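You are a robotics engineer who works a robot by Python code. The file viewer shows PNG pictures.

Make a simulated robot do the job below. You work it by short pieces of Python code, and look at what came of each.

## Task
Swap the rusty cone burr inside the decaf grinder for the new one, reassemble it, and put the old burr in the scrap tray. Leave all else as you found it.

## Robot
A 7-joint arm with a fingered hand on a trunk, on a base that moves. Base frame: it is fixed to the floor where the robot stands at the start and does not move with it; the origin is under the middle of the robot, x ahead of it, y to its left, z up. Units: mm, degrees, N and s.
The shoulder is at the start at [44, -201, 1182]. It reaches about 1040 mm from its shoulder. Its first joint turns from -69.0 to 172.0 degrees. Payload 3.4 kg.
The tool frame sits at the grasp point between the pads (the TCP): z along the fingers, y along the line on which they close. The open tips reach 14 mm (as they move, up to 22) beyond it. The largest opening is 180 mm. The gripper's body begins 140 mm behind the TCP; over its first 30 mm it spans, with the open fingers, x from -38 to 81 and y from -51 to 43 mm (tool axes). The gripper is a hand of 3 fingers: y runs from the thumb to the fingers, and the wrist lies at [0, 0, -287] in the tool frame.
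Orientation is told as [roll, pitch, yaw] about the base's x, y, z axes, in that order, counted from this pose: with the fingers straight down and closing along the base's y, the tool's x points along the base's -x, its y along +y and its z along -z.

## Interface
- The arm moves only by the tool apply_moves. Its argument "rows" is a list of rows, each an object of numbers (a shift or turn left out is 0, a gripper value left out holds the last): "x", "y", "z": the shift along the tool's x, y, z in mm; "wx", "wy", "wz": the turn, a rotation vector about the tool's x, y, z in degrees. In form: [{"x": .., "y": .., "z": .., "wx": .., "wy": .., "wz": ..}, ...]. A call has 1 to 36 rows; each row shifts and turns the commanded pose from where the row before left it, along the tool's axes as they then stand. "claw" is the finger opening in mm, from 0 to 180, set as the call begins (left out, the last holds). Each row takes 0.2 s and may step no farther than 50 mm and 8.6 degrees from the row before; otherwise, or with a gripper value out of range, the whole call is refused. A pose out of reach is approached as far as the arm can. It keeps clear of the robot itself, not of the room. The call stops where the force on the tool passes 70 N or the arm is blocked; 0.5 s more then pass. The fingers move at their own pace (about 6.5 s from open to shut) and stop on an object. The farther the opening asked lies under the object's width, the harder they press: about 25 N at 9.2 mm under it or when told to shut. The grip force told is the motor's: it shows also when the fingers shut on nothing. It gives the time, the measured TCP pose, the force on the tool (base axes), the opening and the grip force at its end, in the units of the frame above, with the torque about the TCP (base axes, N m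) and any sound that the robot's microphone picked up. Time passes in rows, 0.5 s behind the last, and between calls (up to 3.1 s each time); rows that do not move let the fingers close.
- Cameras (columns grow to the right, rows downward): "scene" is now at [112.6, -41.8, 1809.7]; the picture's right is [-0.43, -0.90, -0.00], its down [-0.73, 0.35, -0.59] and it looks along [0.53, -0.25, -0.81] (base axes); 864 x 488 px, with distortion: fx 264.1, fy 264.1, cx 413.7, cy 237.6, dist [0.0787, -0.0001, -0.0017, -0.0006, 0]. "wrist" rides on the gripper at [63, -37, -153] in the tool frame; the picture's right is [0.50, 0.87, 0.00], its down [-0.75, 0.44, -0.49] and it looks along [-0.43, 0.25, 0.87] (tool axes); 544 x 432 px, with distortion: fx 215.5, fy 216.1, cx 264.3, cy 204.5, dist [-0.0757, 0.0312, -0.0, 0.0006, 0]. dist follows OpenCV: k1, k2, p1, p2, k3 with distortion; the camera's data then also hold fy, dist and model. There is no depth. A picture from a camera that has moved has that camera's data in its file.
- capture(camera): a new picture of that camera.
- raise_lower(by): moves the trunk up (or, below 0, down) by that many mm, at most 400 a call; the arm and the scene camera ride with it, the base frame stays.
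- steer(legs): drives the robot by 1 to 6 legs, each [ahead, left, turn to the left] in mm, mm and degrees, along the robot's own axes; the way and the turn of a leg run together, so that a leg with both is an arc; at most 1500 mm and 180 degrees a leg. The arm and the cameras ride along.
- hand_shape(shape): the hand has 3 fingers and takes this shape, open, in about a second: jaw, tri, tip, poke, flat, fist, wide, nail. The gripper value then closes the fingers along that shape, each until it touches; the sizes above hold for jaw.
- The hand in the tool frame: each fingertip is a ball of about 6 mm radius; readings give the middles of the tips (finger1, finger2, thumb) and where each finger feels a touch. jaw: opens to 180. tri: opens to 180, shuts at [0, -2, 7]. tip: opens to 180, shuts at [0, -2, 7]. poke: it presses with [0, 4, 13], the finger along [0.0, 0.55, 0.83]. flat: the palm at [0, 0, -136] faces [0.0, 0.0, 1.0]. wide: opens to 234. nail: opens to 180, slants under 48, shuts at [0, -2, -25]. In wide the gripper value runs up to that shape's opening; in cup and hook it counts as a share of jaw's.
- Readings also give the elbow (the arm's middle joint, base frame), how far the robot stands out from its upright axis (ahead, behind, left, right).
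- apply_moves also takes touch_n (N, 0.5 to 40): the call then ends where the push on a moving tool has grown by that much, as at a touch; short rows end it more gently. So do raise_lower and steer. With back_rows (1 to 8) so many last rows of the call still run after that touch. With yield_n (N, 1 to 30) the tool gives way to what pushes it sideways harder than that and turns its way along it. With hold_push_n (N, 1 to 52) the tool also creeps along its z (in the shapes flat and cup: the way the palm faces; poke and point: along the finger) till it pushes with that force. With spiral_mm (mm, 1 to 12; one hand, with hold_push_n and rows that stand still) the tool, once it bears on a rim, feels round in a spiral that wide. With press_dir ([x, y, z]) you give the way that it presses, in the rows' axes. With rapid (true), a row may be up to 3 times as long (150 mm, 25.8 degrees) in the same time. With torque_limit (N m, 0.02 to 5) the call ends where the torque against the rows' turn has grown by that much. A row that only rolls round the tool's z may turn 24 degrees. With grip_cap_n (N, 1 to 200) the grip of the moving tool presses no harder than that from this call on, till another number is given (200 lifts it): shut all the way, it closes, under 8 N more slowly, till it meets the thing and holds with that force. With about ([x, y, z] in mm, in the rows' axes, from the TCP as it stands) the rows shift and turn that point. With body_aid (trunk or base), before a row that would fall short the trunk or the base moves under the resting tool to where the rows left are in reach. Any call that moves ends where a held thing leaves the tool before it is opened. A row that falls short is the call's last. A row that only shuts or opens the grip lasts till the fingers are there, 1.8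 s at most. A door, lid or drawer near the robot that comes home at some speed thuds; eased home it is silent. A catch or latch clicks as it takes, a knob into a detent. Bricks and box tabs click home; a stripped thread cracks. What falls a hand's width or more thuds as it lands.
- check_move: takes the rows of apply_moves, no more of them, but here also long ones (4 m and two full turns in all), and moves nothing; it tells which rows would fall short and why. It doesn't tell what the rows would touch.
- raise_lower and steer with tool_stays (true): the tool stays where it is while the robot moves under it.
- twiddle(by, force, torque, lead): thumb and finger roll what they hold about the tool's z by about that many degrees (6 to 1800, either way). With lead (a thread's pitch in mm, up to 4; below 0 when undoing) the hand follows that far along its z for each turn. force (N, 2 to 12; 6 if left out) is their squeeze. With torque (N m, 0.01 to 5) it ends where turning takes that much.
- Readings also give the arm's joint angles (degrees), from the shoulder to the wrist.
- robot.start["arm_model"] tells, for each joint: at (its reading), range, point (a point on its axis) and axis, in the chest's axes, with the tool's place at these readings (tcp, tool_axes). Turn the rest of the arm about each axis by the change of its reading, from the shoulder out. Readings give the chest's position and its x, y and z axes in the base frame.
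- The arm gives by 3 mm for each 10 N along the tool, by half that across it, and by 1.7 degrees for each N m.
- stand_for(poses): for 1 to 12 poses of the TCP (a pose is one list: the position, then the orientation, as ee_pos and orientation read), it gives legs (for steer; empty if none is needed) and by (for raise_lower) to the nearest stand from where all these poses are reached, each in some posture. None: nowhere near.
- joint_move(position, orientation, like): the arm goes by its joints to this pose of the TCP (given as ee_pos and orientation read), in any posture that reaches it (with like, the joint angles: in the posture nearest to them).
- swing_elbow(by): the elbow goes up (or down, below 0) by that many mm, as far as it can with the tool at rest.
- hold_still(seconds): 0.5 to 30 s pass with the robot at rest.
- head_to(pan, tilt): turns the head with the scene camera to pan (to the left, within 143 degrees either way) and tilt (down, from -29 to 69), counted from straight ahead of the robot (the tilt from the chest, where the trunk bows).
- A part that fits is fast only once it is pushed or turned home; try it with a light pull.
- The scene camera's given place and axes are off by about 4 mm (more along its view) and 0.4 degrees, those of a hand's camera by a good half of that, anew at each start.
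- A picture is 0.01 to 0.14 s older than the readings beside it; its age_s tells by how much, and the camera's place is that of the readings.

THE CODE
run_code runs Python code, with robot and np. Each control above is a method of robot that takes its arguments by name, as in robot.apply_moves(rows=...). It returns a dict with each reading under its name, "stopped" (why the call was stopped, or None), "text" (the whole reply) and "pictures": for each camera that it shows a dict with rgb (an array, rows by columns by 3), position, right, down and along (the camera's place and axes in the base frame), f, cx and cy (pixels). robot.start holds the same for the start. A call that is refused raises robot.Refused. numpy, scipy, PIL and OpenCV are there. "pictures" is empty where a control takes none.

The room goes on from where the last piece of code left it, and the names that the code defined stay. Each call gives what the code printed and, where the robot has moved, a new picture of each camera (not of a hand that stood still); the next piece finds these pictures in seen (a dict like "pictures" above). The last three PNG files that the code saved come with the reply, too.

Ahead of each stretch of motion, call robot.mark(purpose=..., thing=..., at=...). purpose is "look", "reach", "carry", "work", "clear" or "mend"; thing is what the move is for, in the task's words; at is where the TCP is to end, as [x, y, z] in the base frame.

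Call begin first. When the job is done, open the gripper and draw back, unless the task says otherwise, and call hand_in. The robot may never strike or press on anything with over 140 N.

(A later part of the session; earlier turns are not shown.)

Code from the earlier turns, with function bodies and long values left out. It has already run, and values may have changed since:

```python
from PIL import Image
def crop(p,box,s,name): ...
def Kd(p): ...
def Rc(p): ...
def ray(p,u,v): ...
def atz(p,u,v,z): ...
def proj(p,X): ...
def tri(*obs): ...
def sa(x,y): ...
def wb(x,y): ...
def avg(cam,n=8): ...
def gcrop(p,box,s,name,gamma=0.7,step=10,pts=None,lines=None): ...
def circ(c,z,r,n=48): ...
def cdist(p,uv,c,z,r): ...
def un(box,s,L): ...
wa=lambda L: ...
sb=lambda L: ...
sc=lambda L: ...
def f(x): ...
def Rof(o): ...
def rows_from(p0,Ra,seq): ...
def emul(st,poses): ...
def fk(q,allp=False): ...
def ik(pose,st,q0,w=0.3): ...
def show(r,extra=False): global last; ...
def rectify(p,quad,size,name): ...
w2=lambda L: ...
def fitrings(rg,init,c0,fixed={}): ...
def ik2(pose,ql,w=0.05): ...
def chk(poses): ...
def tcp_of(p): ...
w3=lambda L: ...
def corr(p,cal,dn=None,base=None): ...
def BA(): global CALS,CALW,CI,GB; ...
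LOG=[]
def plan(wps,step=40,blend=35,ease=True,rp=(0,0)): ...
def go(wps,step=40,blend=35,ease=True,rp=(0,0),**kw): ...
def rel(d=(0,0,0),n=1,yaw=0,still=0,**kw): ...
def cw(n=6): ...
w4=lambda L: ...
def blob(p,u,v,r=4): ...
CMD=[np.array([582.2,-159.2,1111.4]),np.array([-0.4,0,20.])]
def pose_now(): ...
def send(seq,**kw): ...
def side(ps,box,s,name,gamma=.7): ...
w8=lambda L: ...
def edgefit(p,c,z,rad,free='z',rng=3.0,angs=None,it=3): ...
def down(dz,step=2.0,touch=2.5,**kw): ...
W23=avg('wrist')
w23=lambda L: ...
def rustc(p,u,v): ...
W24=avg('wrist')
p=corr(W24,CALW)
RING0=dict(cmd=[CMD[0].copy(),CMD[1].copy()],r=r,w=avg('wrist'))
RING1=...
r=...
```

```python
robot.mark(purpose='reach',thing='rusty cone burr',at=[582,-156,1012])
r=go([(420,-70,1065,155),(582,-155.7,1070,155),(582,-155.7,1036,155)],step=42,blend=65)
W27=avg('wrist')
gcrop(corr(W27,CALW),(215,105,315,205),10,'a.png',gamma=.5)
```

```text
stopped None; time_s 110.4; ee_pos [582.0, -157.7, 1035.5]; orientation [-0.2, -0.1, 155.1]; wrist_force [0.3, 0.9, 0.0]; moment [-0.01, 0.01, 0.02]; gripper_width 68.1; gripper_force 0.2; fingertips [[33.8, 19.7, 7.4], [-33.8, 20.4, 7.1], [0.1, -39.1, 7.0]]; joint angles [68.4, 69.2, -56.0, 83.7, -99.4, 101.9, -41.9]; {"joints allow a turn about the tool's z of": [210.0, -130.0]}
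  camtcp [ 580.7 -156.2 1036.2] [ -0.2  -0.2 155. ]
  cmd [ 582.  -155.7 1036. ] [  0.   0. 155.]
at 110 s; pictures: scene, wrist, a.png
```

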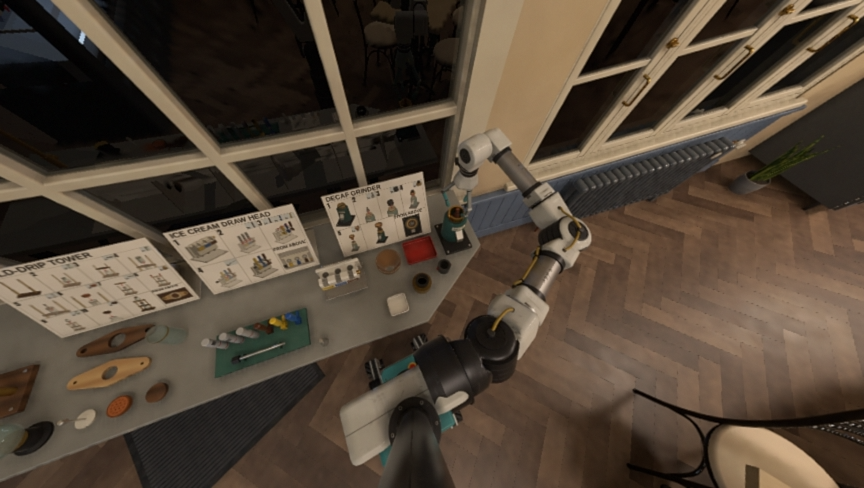

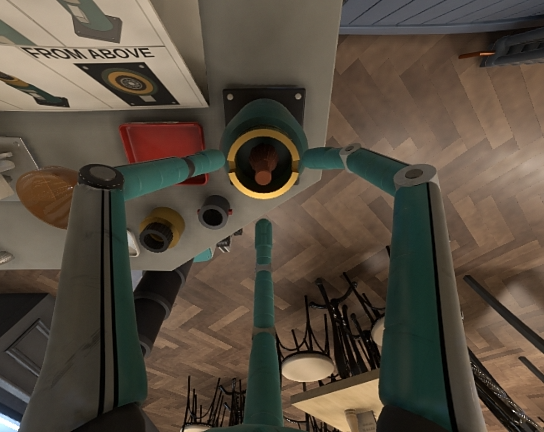

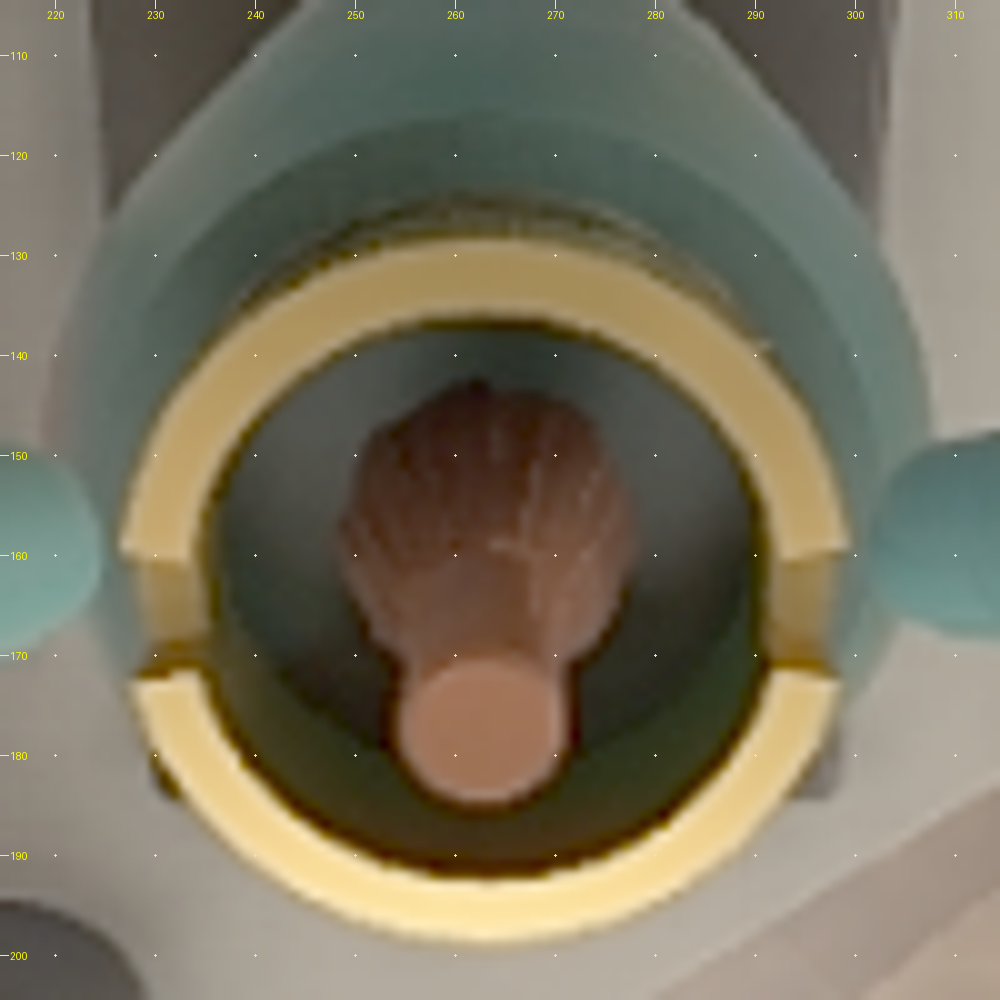

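```python
p=corr(W27,CALW)
AH=[a for a in range(0,360,4) if min(abs(a-95),abs(a-275))>14]
print('house',edgefit(p,(581.5,-156.2),989,35.0,angs=AH),'stem',edgefit(p,(581,-156),1018,7.0,free='r',rng=2))
print(tri((p,262.7,177.2),(corr(W24,CALW),262.8,193.0),(corr(W23,CALW),261.9,177.7)))
r=go([(582,-155.7,1011,155)],step=6,claw=24)
W28=avg('wrist')
r=rel(n=5,claw=0,grip_cap_n=16)
OLD0=dict(cmd=[CMD[0].copy(),CMD[1].copy()],r=r,w=avg('wrist'))
side([W28,OLD0['w']],(205,115,325,235),6,'a.png',.5)
```

```text
house (array([ 580.2, -155.4,  988.8]), 0.11) stem (array([ 580.6, -155.4,    6.7]), 0.22)
(array([ 575.6, -156.5, 1005. ]), [0.9, 1.0, 0.2])
stopped None; time_s 112.2; ee_pos [582.7, -155.7, 1012.8]; orientation [-0.2, -0.1, 155.1]; wrist_force [-0.9, -0.4, -0.2]; moment [-0.02, 0.0, 0.01]; gripper_width 24.7; gripper_force 0.2; fingertips [[15.6, 9.5, 6.9], [-15.6, 10.6, 6.8], [-0.7, -18.0, 7.4]]; joint angles [66.1, 69.4, -56.6, 83.8, -99.7, 99.0, -41.9]; {"joints allow a turn about the tool's z of": [210.0, -130.0]}
  camtcp [ 581.8 -156.2 1012.5] [ -0.1  -0.2 155.1]
  cmd [ 582.  -155.7 1011. ] [  0.   0. 155.]
stopped None; time_s 114.2; ee_pos [582.8, -155.6, 1012.7]; orientation [-0.2, -0.1, 155.1]; wrist_force [-0.4, -0.3, 0.3]; moment [-0.04, 0.02, 0.04]; gripper_width 10.8; gripper_force 11.0; fingertips [[9.7, 6.1, 7.2], [-9.5, 5.0, 7.1], [-0.1, -8.5, 6.8]]; joint angles [66.1, 69.4, -56.6, 83.8, -99.7, 99.0, -41.9]; {'mean force': [0.14, -0.06, 0.06], 'touch': [[7.1, 5.9, 7.2], [-6.1, 3.9, 7.1], [1.6, -6.2, 7.9]], "joints allow a turn about the tool's z of": [210.0, -130.0]}
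  camtcp [ 581.9 -156.1 1012.5] [ -0.1  -0.2 155.1]
  cmd [ 582.  -155.7 1011. ] [  0.   0. 155.]
at 114 s; pictures: scene, wrist, a.png
```

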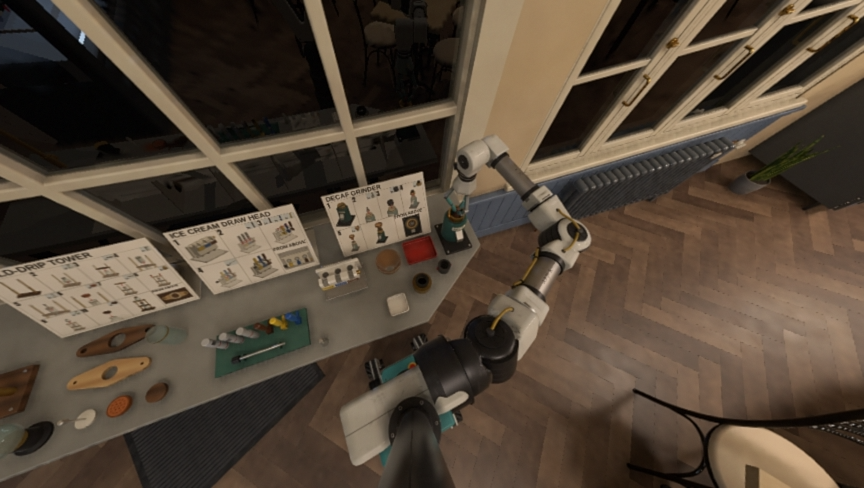

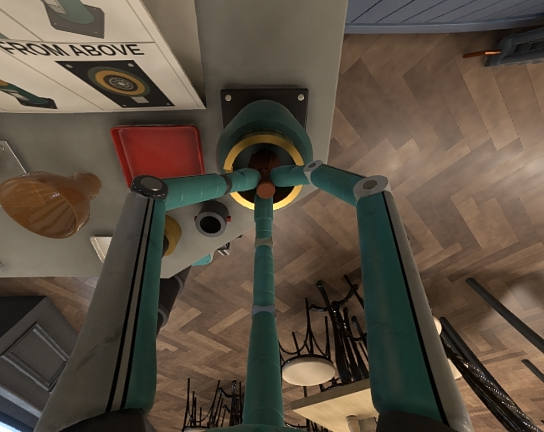

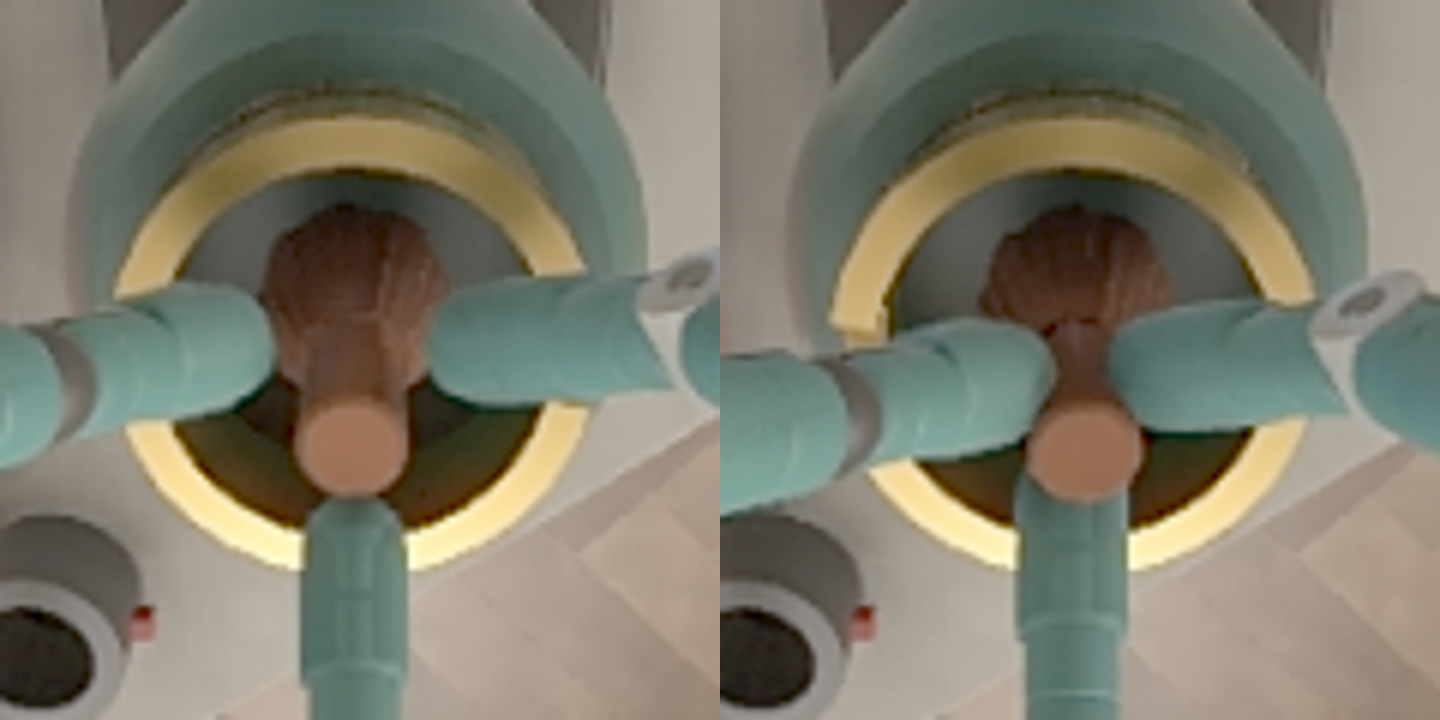

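```python
robot.mark(purpose='carry',thing='rusty cone burr',at=[523,14,850])
r=rel((0,-0.5,50),n=10,touch_n=6)
OLD1=dict(cmd=[CMD[0].copy(),CMD[1].copy()],r=r,w=avg('wrist'))
side([OLD0['w'],OLD1['w']],(215,115,315,215),7,'a.png',.45)
p=corr(W27,CALW)
print([atz(p,*q,820) for q in [(120,124),(203,124),(208,184)]],[atz(CI['W3'],*q,820) for q in [(314,120),(346,158),(316,183)]])
```

```text
stopped None; time_s 116.8; ee_pos [583.9, -157.3, 1061.1]; orientation [-0.2, -0.1, 155.0]; wrist_force [1.0, -0.7, -1.9]; moment [0.02, 0.02, 0.01]; gripper_width 10.7; gripper_force 16.3; fingertips [[9.7, 6.1, 7.2], [-9.3, 5.9, 5.6], [0.0, -8.5, 6.0]]; joint angles [70.8, 68.7, -54.9, 83.2, -99.4, 105.2, -42.0]; {'touch': [[6.9, 4.5, 6.8], [-4.7, 4.5, 5.6], [0.6, -5.3, 6.1]], "joints allow a turn about the tool's z of": [210.0, -130.0]}
  camtcp [ 581.4 -155.8 1062.3] [ -0.2  -0.2 155. ]
  cmd [ 582.  -156.2 1061. ] [  0.   0. 155.]
[array([575.5,  84.2, 820. ]), array([584.5, -55.5, 820. ]), array([477.5, -59.5, 820. ])] [array([482.6, -61.2, 820. ]), array([470.5,  75.1, 820. ]), array([573.8,  83.8, 820. ])]
at 117 s; pictures: scene, wrist, a.png
```

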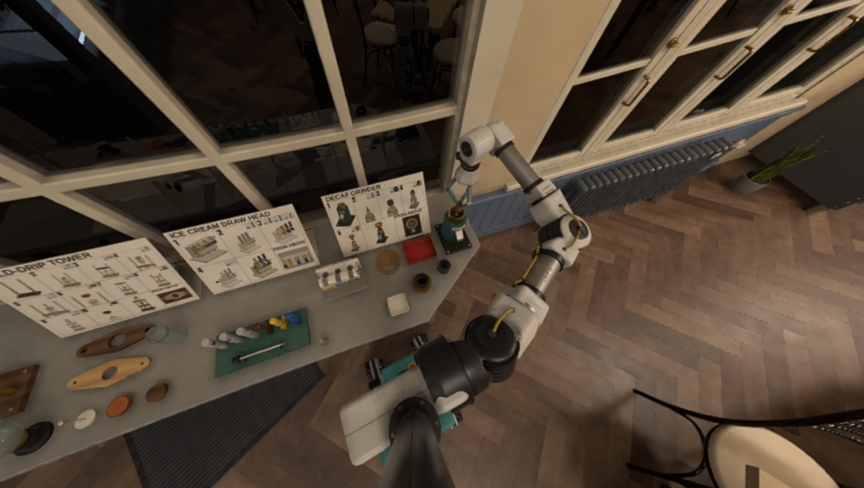

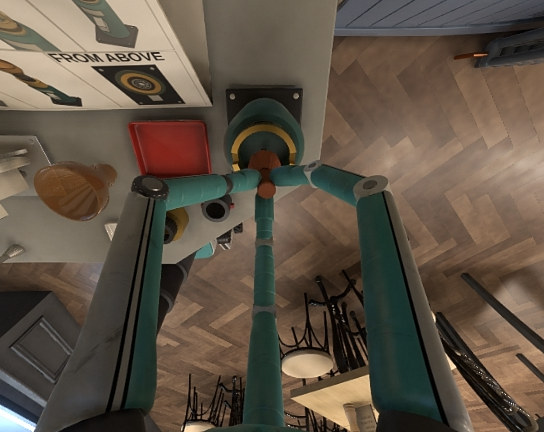

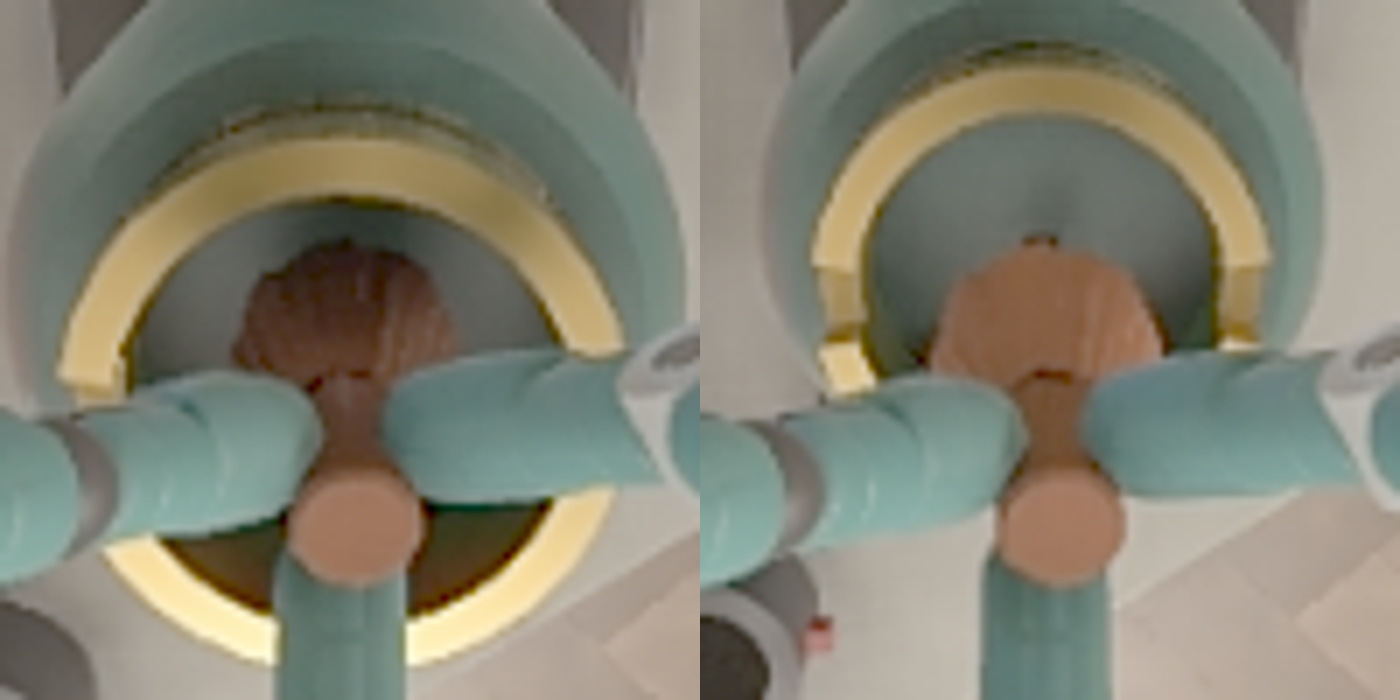

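```python
r=go([(566,-112,1061,155)],step=25)
W29=avg('wrist',10)
gcrop(corr(W29,CALW),(260,105,345,185),12,'a.png',gamma=.5)
```

```text
stopped None; time_s 118.1; ee_pos [566.2, -112.8, 1061.3]; orientation [-0.2, -0.1, 155.1]; wrist_force [0.0, -0.2, -1.1]; moment [0.0, 0.01, 0.0]; gripper_width 10.8; gripper_force 15.6; fingertips [[9.5, 7.3, 7.1], [-9.3, 5.9, 5.6], [0.0, -8.5, 6.0]]; joint angles [70.3, 66.9, -54.8, 89.0, -98.6, 105.9, -34.6]; {'touch': [[6.9, 5.1, 6.7], [-4.9, 5.1, 6.2], [1.2, -5.5, 5.3]], "joints allow a turn about the tool's z of": [210.0, -130.0]}
  camtcp [ 566.  -112.3 1061.5] [ -0.2  -0.1 155. ]
  cmd [ 566. -112. 1061.] [  0.   0. 155.]
at 118 s; pictures: scene, wrist, a.png
```

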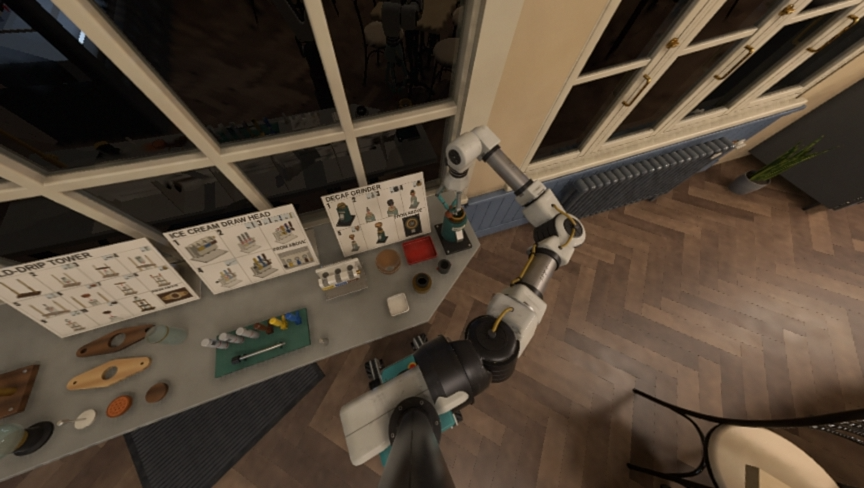

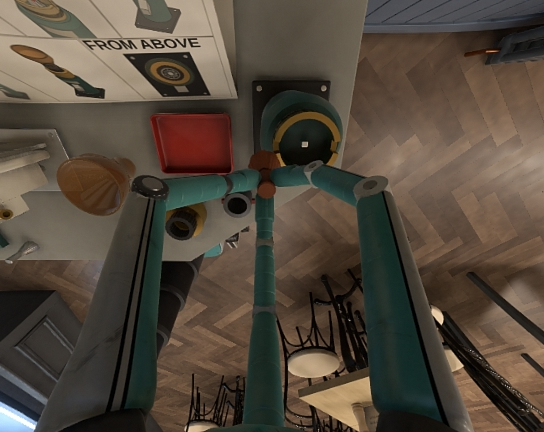

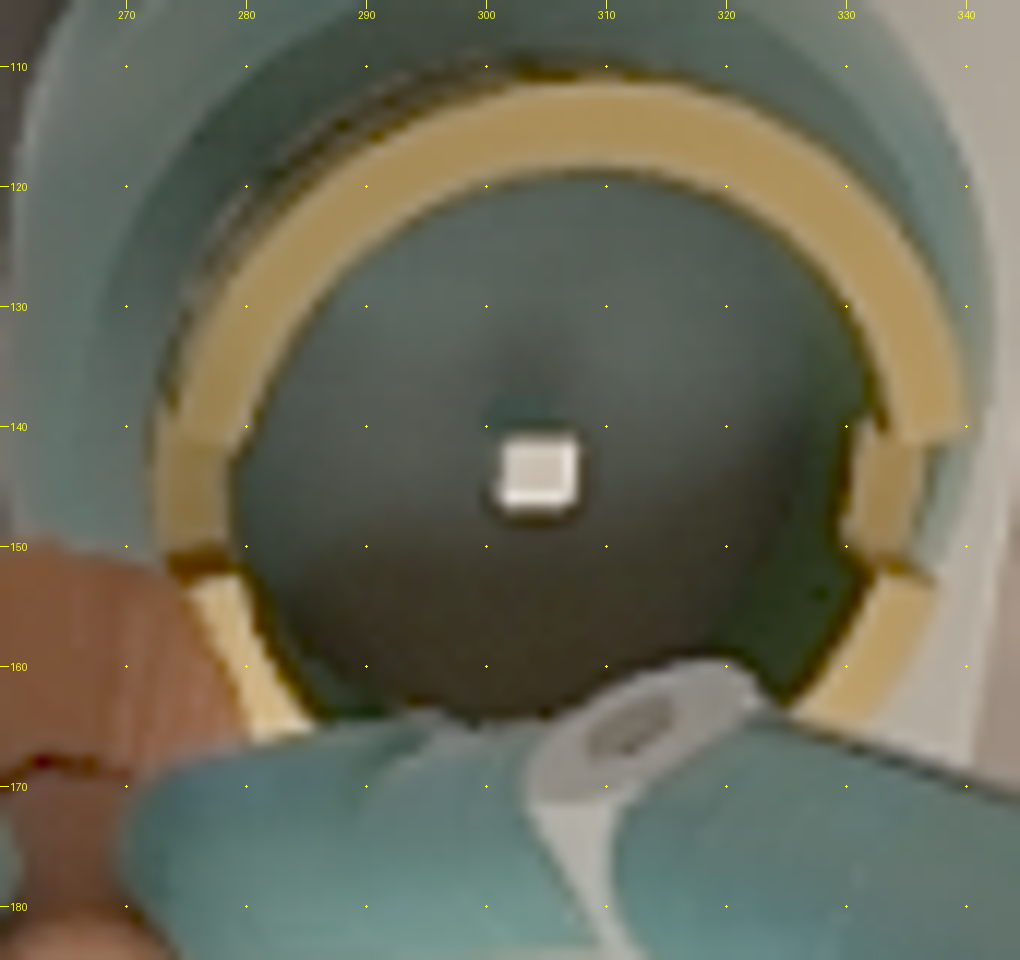

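```python
p=corr(W29,CALW)
print('house',edgefit(p,(581.5,-156.2),989,35.0,angs=list(range(-76,80,4))+[110,114]))
for z in (965,972,980,988): print(z,atz(p,304.4,143.8,z),[atz(p,*q,z)[:2] for q in [(301.3,140.8),(307.6,140.7),(307.6,146.9),(301.1,146.9)]])
r=go([(527,13,1050,155),(527,13,868,155)],step=38,blend=60)
if not r['stopped']:
    r=down(26,touch=2.0)
    if r['stopped'] and 842<r['ee_pos'][2]<864:
        W30=avg('wrist')
        robot.mark(purpose='clear',thing='rusty cone burr',at=[527,13,960])
        r=rel(n=1,claw=32);W31=avg('wrist',10)
        side([W30,W31],(225,130,305,210),9,'a.png',.6)
```

```text
house (array([ 580.8, -155.6,  987.8]), 0.11)
965 [ 578.7 -157.4  965. ] [array([ 581.8, -153.3]), array([ 582.5, -160.5]), array([ 575.5, -161.7]), array([ 574.9, -154.2])]
972 [ 580.3 -156.   972. ] [array([ 583.3, -152. ]), array([ 584. , -158.9]), array([ 577.2, -160.1]), array([ 576.6, -152.9])]
980 [ 582.1 -154.4  980. ] [array([ 585. , -150.5]), array([ 585.7, -157.2]), array([ 579.2, -158.4]), array([ 578.5, -151.4])]
988 [ 584.  -152.7  988. ] [array([ 586.7, -149. ]), array([ 587.4, -155.5]), array([ 581.1, -156.6]), array([ 580.5, -149.8])]
stopped None; time_s 120.5; ee_pos [528.1, 12.8, 867.5]; orientation [-0.2, -0.1, 155.1]; wrist_force [-0.4, 0.7, -1.8]; moment [0.01, -0.02, 0.02]; gripper_width 10.2; gripper_force 16.1; fingertips [[9.5, 7.3, 7.1], [-7.8, 5.4, 6.1], [-0.8, -8.3, 6.5]]; joint angles [56.5, 56.7, -64.2, 95.4, -108.3, 87.9, -18.2]; {'touch': [[7.8, 4.5, 6.9], [-4.9, 4.7, 6.4], [0.6, -4.3, 7.4]], "joints allow a turn about the tool's z of": [210.0, -150.0]}
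  camtcp [526.6  12.7 867.5] [ -0.2  -0.2 155. ]
  cmd [527.  13. 868.] [  0.   0. 155.]
stopped stopped in row 9: the force on the tool changed by as much as was asked; the commanded pose now lies on the row's line, as far along as the tool got; time_s 122.8; ee_pos [526.7, 13.8, 856.0]; orientation [-0.2, -0.1, 155.1]; wrist_force [-0.6, 0.4, 0.3]; moment [0.02, 0.02, -0.04]; gripper_width 10.3; gripper_force 16.1; fingertips [[8.6, 7.4, 7.5], [-7.8, 5.4, 6.1], [-0.8, -8.3, 6.5]]; joint angles [55.6, 56.3, -64.6, 94.6, -109.0, 86.7, -18.5]; {'touch': [[6.7, 5.7, 7.4], [-5.0, 5.0, 5.7], [1.4, -4.4, 7.5]], "joints allow a turn about the tool's z of": [210.0, -150.0], 'stopped in row 9': "the force on the tool changed by as much as was asked; the commanded pose now lies on the row's line, as far along as the tool got"}
  camtcp [527.7  12.6 854.6] [ -0.3  -0.2 155.1]
  cmd [527.2  13.2 855.3] [ -0.3  -0.1 155.1]
stopped None; time_s 124.0; ee_pos [526.8, 13.7, 856.1]; orientation [-0.2, -0.1, 155.0]; wrist_force [-0.8, 0.2, 0.0]; moment [0.0, 0.02, 0.0]; gripper_width 34.1; gripper_force 0.1; fingertips [[18.7, 13.0, 7.0], [-19.1, 10.6, 7.2], [-0.2, -22.2, 7.3]]; joint angles [55.6, 56.3, -64.6, 94.6, -109.0, 86.7, -18.5]; {'mean force': [-0.4, -0.12, -0.14], "joints allow a turn about the tool's z of": [210.0, -150.0]}
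  camtcp [527.7  12.5 854.7] [ -0.3  -0.2 155.1]
  cmd [527.   13.  855.3] [  0.   0. 155.]
at 124 s; pictures: scene, wrist, a.png
```

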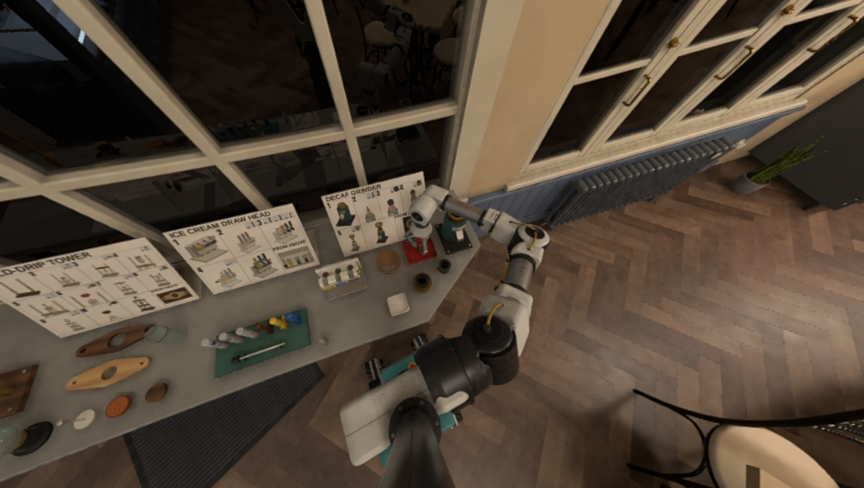

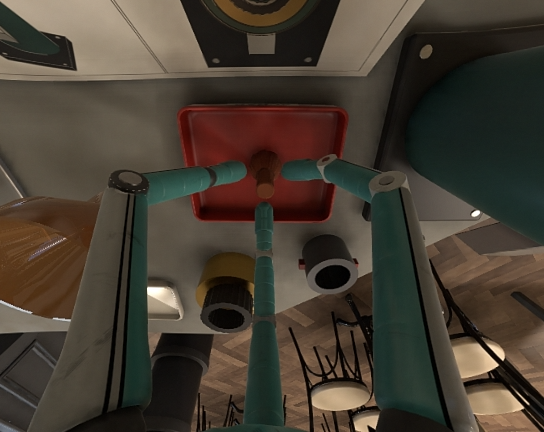

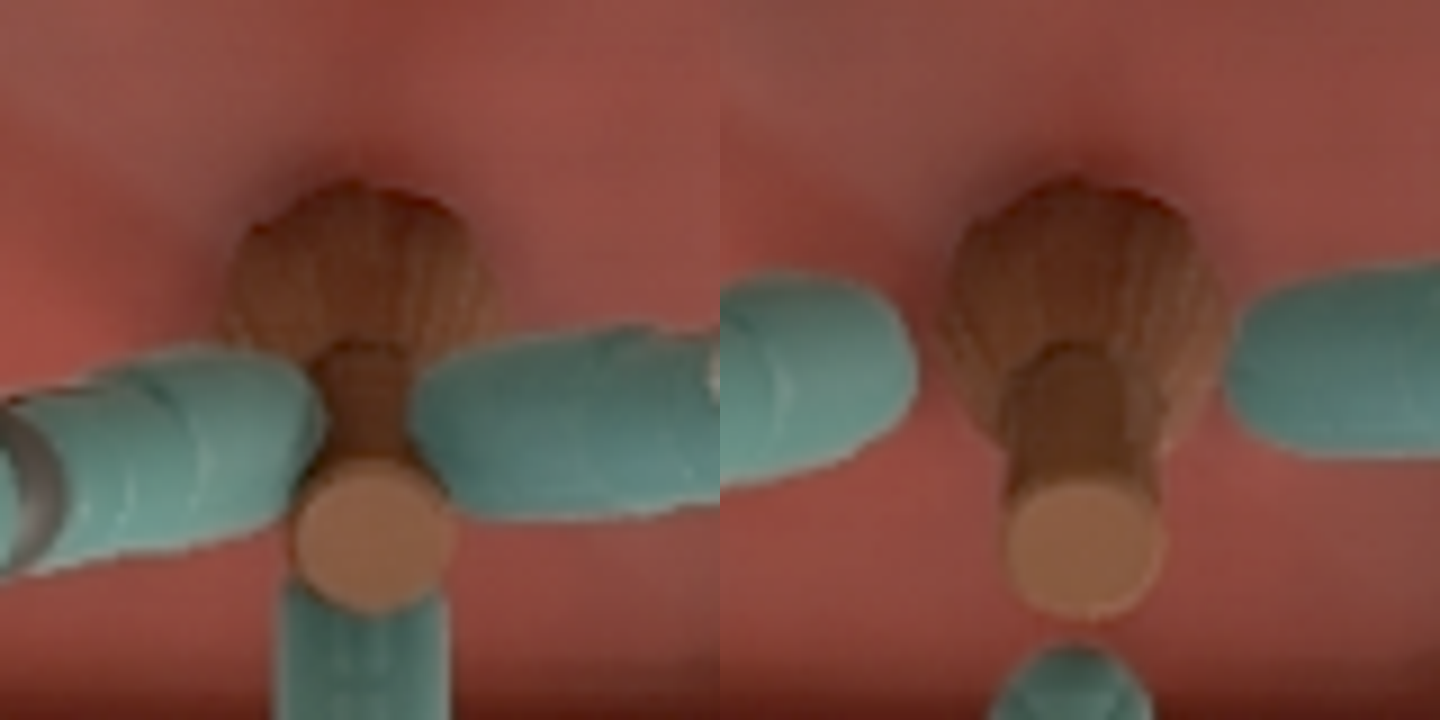

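```python
print(tri((CI['W4'],538,236),(CI['S1'],338,308)))
t=chk([(527,13,1010,155),(234,471,1000,155),(234,471,850,155),(234,471,1000,155),(582,-156,1070,155)]);print(t)
if t.startswith('every'):
    robot.mark(purpose='reach',thing='new cone burr',at=[234,471,851])
    r=go([(527,13,1010,155),(234,471,1000,155),(234,471,892,155)],step=44,blend=70)
    W32=avg('wrist',10)
    gcrop(corr(W32,CALW),(225,120,305,200),12,'a.png',gamma=.9)
```

```text
(array([229.7, 463.5, 855.1]), [0.5, 0.5])
every row is in reach
fingertips at the last pose, as now bent (base frame): [[595.0, -175.0, 1063.0], [560.0, -158.0, 1063.0], [592.0, -136.0, 1063.0]]
stopped None; time_s 129.1; ee_pos [235.4, 471.1, 891.1]; orientation [0.1, -0.1, 154.9]; wrist_force [0.1, 0.1, 0.6]; moment [0.03, 0.01, 0.02]; gripper_width 34.1; gripper_force 0.1; fingertips [[18.7, 13.0, 7.0], [-19.1, 10.6, 7.2], [-0.2, -22.2, 7.3]]; joint angles [73.7, -7.5, -92.1, 89.2, -107.0, 89.9, 44.0]; {"joints allow a turn about the tool's z of": [140.0, -210.0]}
  camtcp [233.9 471.6 891.8] [ -0.1  -0.  155. ]
  cmd [234. 471. 892.] [  0.   0. 155.]
at 129 s; pictures: scene, wrist, a.png
```

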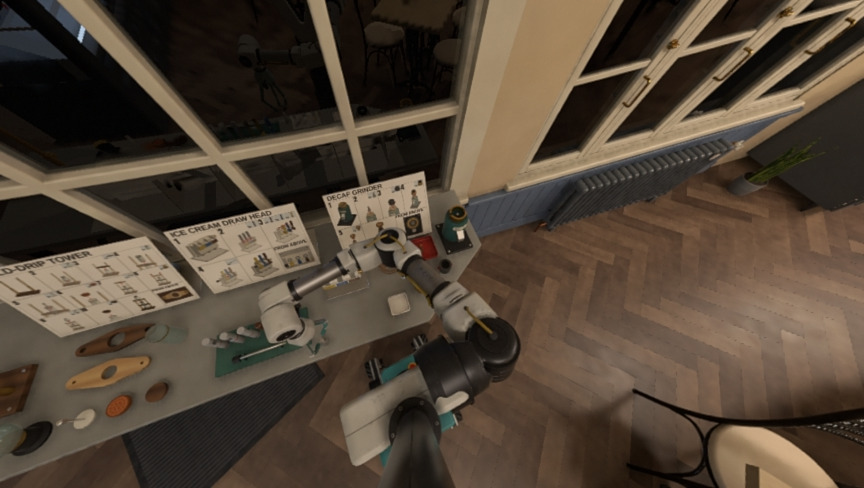

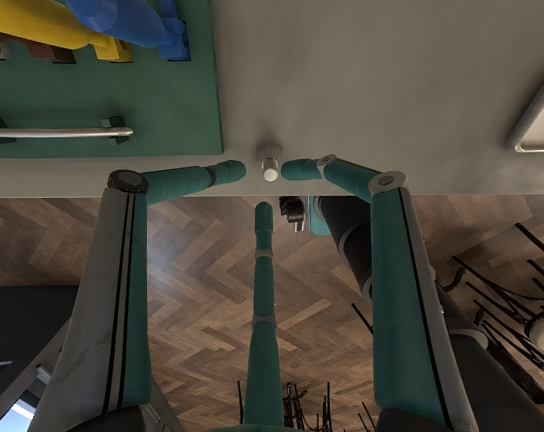

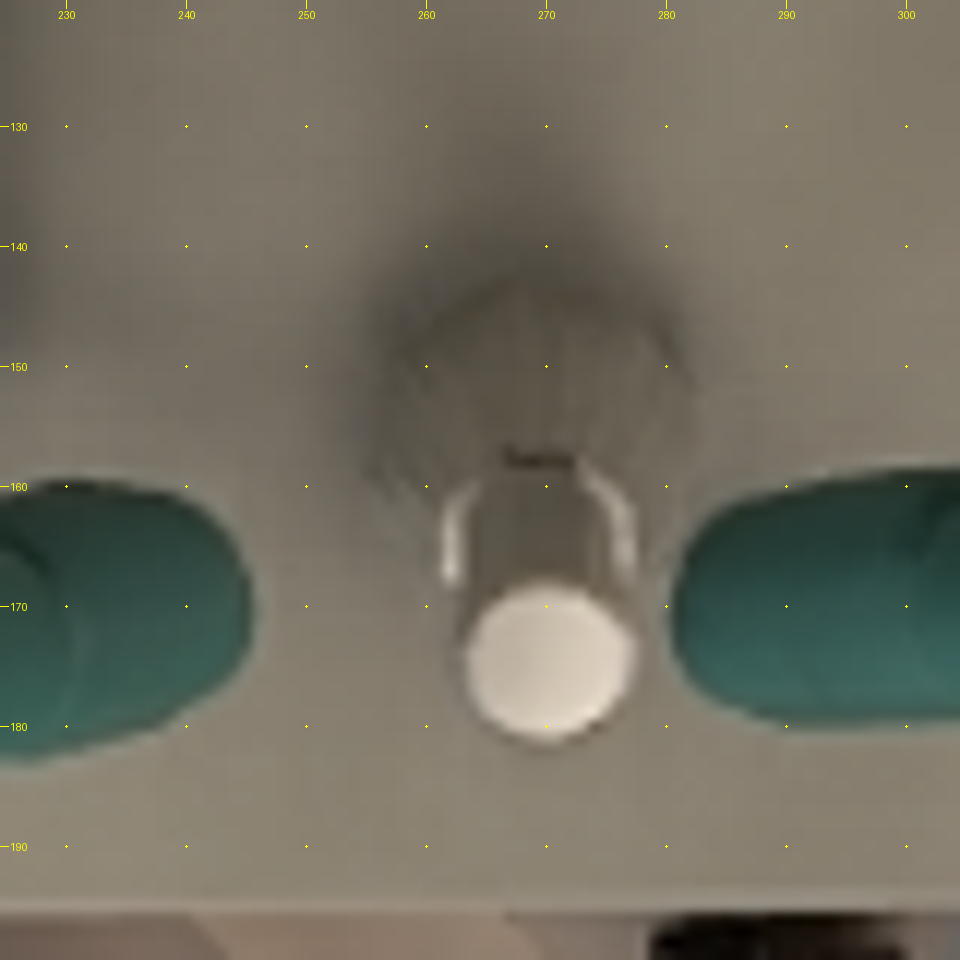

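```python
Rct=np.array([[.5,.866,0],[-.7537,.4352,-.4925],[-.4265,.2462,.8703]]).T
def toolcam(p):
    q=dict(p);q.update(position=np.array([63.3,-36.6,-151.5]),right=Rct[:,0],down=Rct[:,1],along=Rct[:,2]);return corr(q,CALW)
TC=toolcam(W31)
print('old held top',atz(TC,266.3,189.3,-6),'old released',atz(TC,265,190.5,-6),'before grip',atz(TC,263.3,188.7,-6), 'axis px',proj(TC,[[0,0,-6],[0,0,7],[0,0,51]]))
p=corr(W32,CALW)
for z in (855,857.5,860): print(atz(p,270.2,174.7,z))
NB=atz(p,270.2,174.7,857.5)
r=go([(NB[0]+0.3,NB[1],870,155),(NB[0]+0.3,NB[1],849,155)],step=12,claw=26,blend=10)
W33=avg('wrist',12)
def enh(p,box,s,lo=2,hi=90):
    g=p['rgb'].astype(float).mean(2)[box[1]:box[3],box[0]:box[2]];a,b=np.percentile(g,[lo,hi]);g=np.clip((g-a)/(b-a),0,1)*255
    return np.array(Image.fromarray(g.astype(np.uint8)).resize((g.shape[1]*s,g.shape[0]*s),Image.BICUBIC))
Image.fromarray(np.hstack([enh(W31,(240,140,290,205),14),enh(W33,(240,140,290,205),14,20,85)])).save('a.png')
gcrop(corr(W33,CALW),(225,135,305,215),12,'b.png',gamma=.9)
```

```text
old held top [ 1.5  1.3 -6. ] old released [ 0.2  1.  -6. ] before grip [ 0.8 -0.8 -6. ] axis px [[263.7 190.1]
 [263.7 182.9]
 [263.7 164.5]]
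[229.5 465.3 855. ]
[230.5 465.4 857.5]
[231.5 465.6 860. ]
stopped None; time_s 130.7; ee_pos [231.1, 466.1, 849.3]; orientation [0.1, 0.0, 154.9]; wrist_force [-0.2, 0.6, 0.3]; moment [-0.02, 0.02, 0.01]; gripper_width 25.6; gripper_force 0.0; fingertips [[15.3, 9.2, 7.2], [-16.2, 9.1, 6.9], [-0.5, -19.5, 7.0]]; joint angles [70.7, -7.0, -95.3, 88.1, -109.9, 86.8, 43.6]; {"joints allow a turn about the tool's z of": [150.0, -210.0]}
  camtcp [229.9 464.9 850.3] [ -0.   -0.1 155.1]
  cmd [230.8 465.4 849. ] [  0.   0. 155.]
at 131 s; pictures: scene, wrist, a.png, b.png
```

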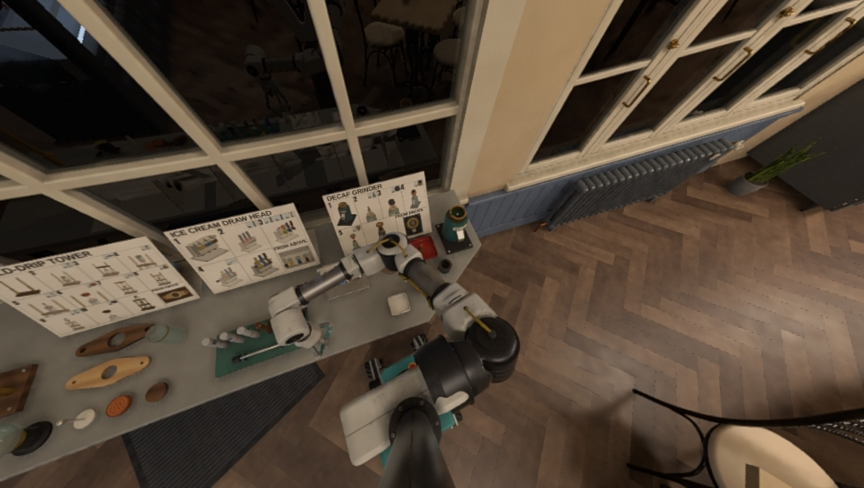

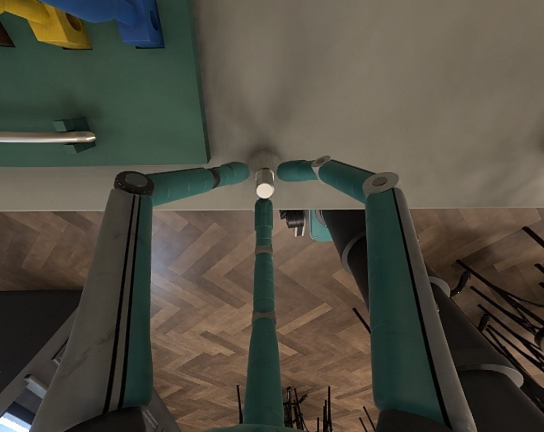

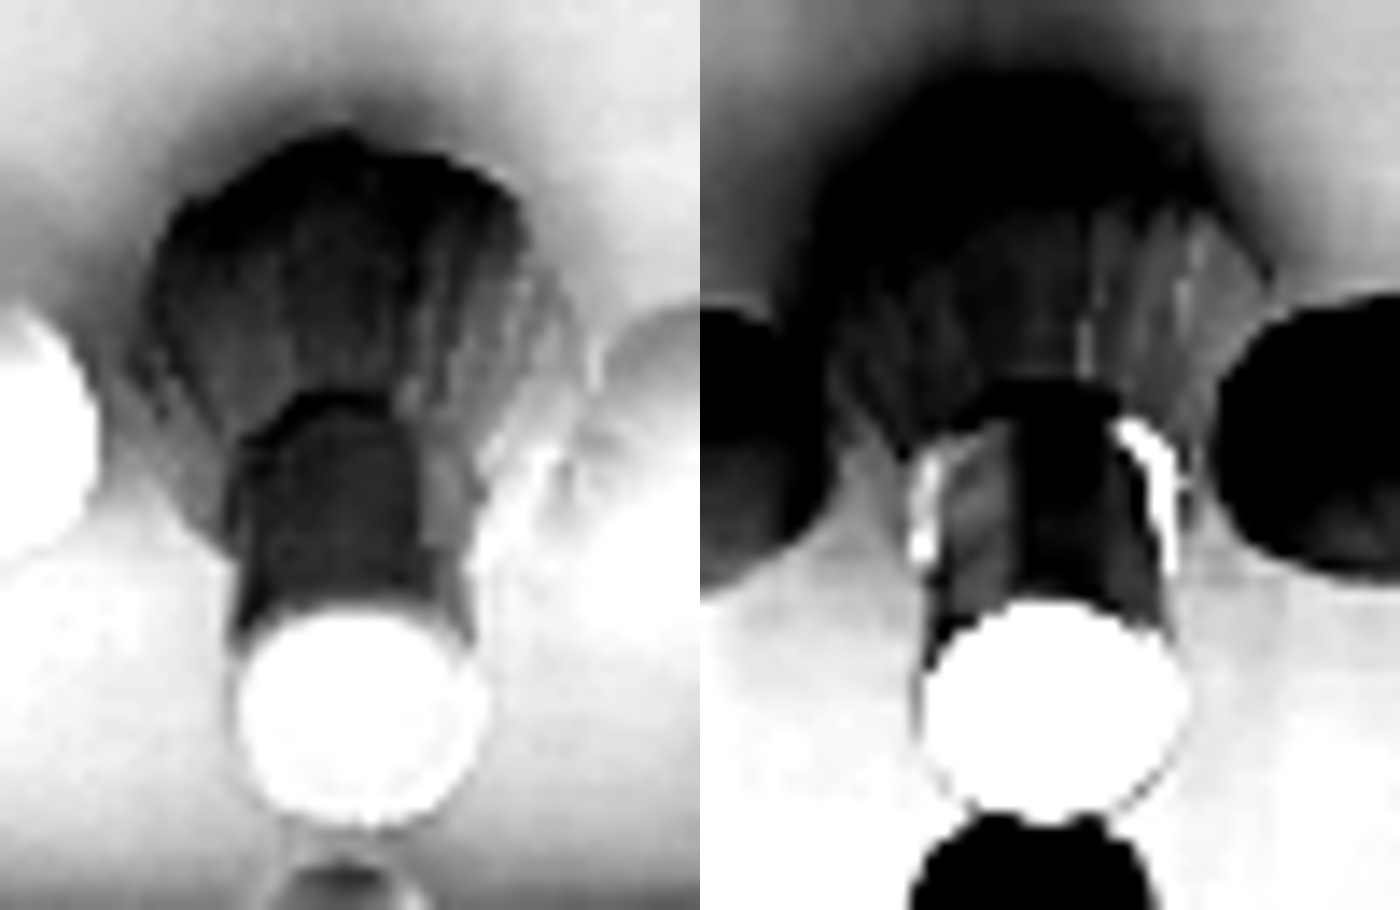

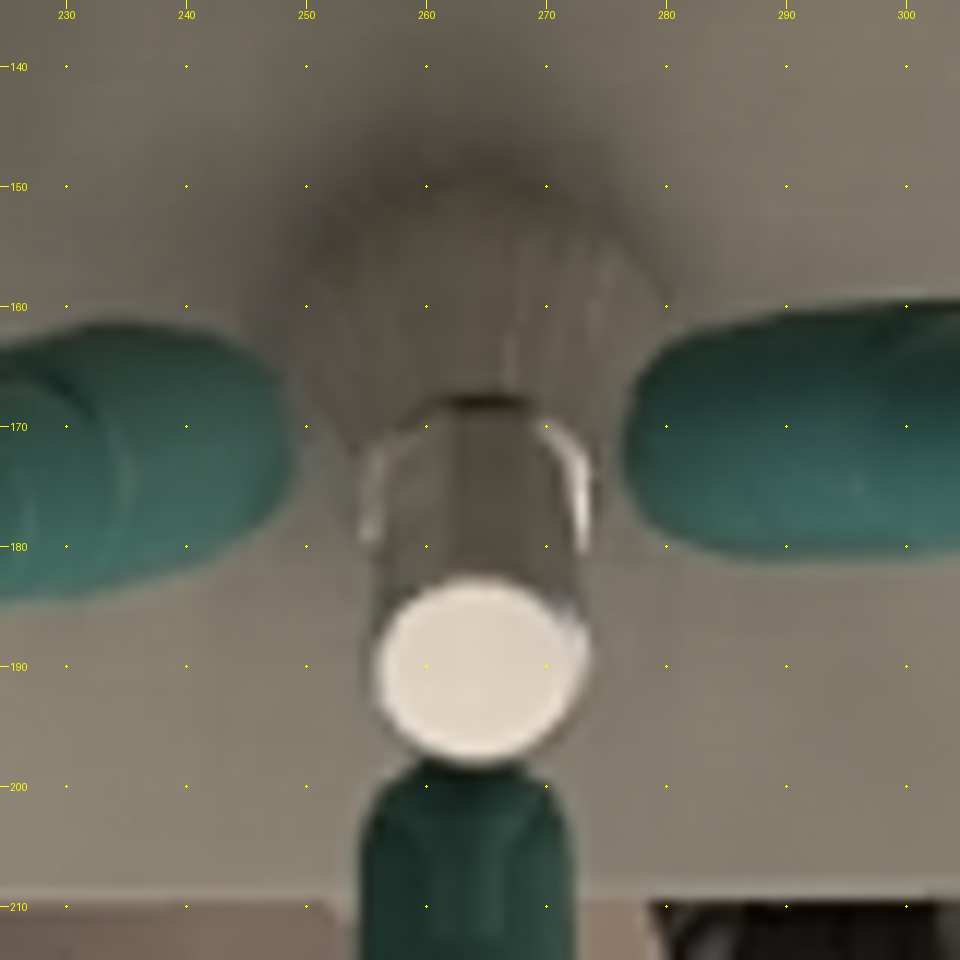

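```python
r=rel((0,0.5,0),n=1,still=8,claw=0,grip_cap_n=16)
W34=avg('wrist',10)
side([W33,W34],(235,135,295,210),12,'a.png',.8)
```

```text
stopped None; time_s 133.7; ee_pos [231.1, 466.4, 848.9]; orientation [0.1, -0.1, 154.9]; wrist_force [-0.3, 0.6, -0.2]; moment [0.0, -0.01, 0.01]; gripper_width 10.0; gripper_force 11.6; fingertips [[9.0, 4.9, 6.5], [-10.2, 5.1, 6.8], [-0.4, -9.5, 7.4]]; joint angles [70.7, -7.0, -95.3, 88.0, -109.9, 86.7, 43.6]; {'mean force': [-0.21, -0.03, -0.08], 'touch': [[6.8, 4.2, 6.8], [-7.2, 4.1, 6.9], [-1.2, -6.4, 7.5]], "joints allow a turn about the tool's z of": [150.0, -210.0]}
  camtcp [230.  465.1 849.9] [ -0.   -0.1 155.1]
  cmd [230.8 465.9 849. ] [  0.   0. 155.]
at 134 s; pictures: scene, wrist, a.png
```

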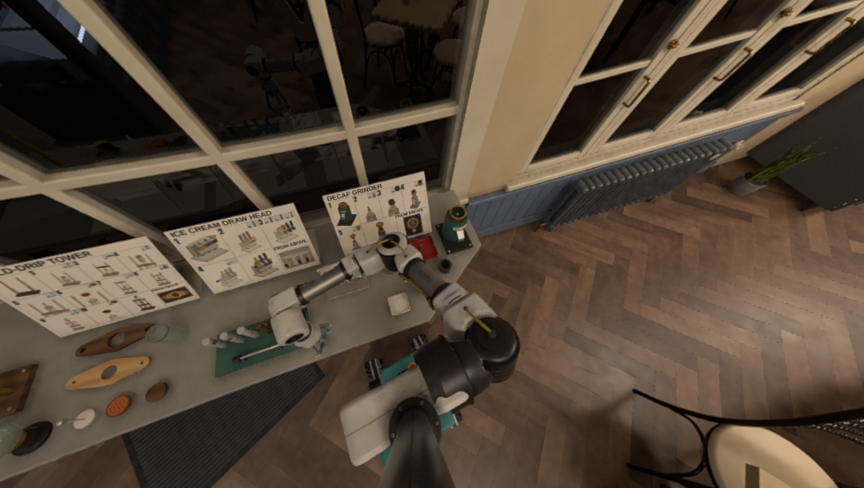

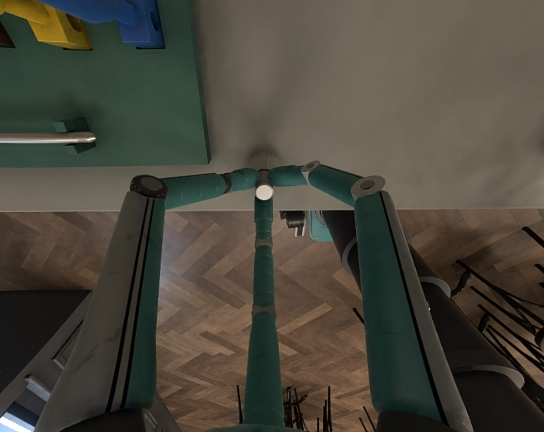

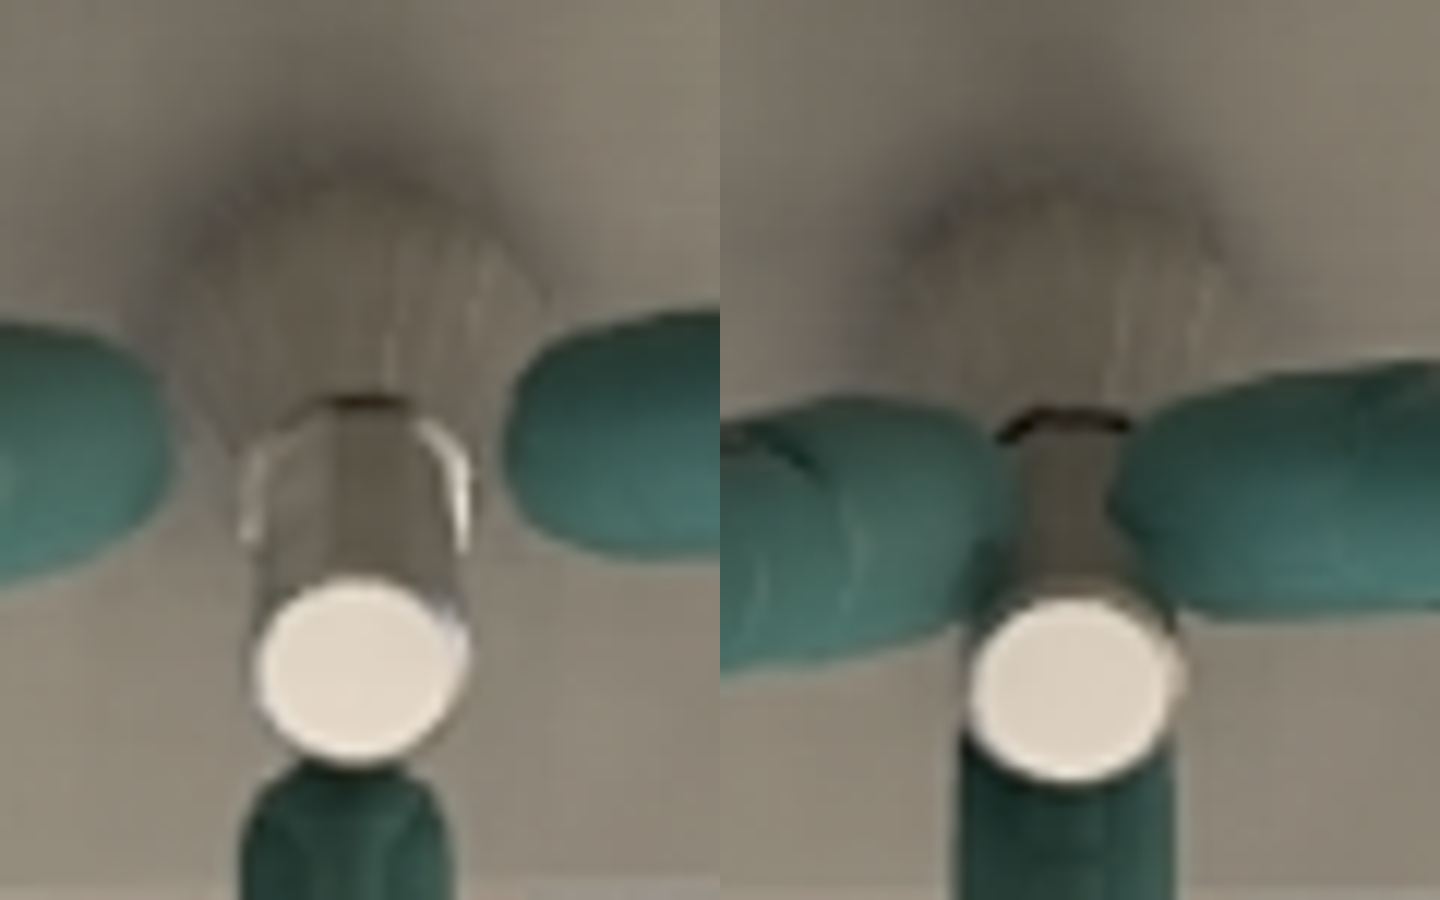

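```python
robot.mark(purpose='carry',thing='new cone burr',at=[582,-156,1010])
r=go([(230.8,465.9,1030,155),(582,-155.8,1100,155),(582,-155.8,1036,155)],step=40,blend=70)
W35=avg('wrist',12)
side([OLD0['w'],W35],(220,120,310,215),8,'a.png',.5)
```

```text
stopped None; time_s 139.8; ee_pos [584.4, -156.1, 1035.7]; orientation [0.2, 0.2, 154.9]; wrist_force [-0.3, -0.2, -0.3]; moment [0.03, -0.02, 0.01]; gripper_width 10.8; gripper_force 15.8; fingertips [[9.4, 6.3, 7.2], [-9.5, 6.6, 7.0], [0.5, -9.1, 5.6]]; joint angles [80.6, 70.8, -72.9, 83.5, -94.8, 97.1, -41.2]; {'touch': [[6.4, 3.9, 7.4], [-5.6, 3.6, 6.4], [0.2, -5.4, 6.0]], "joints allow a turn about the tool's z of": [210.0, -130.0]}
  camtcp [ 583.6 -156.  1035.5] [  0.2   0.2 155.1]
  cmd [ 582.  -155.8 1036. ] [  0.   0. 155.]
at 140 s; pictures: scene, wrist, a.png
```

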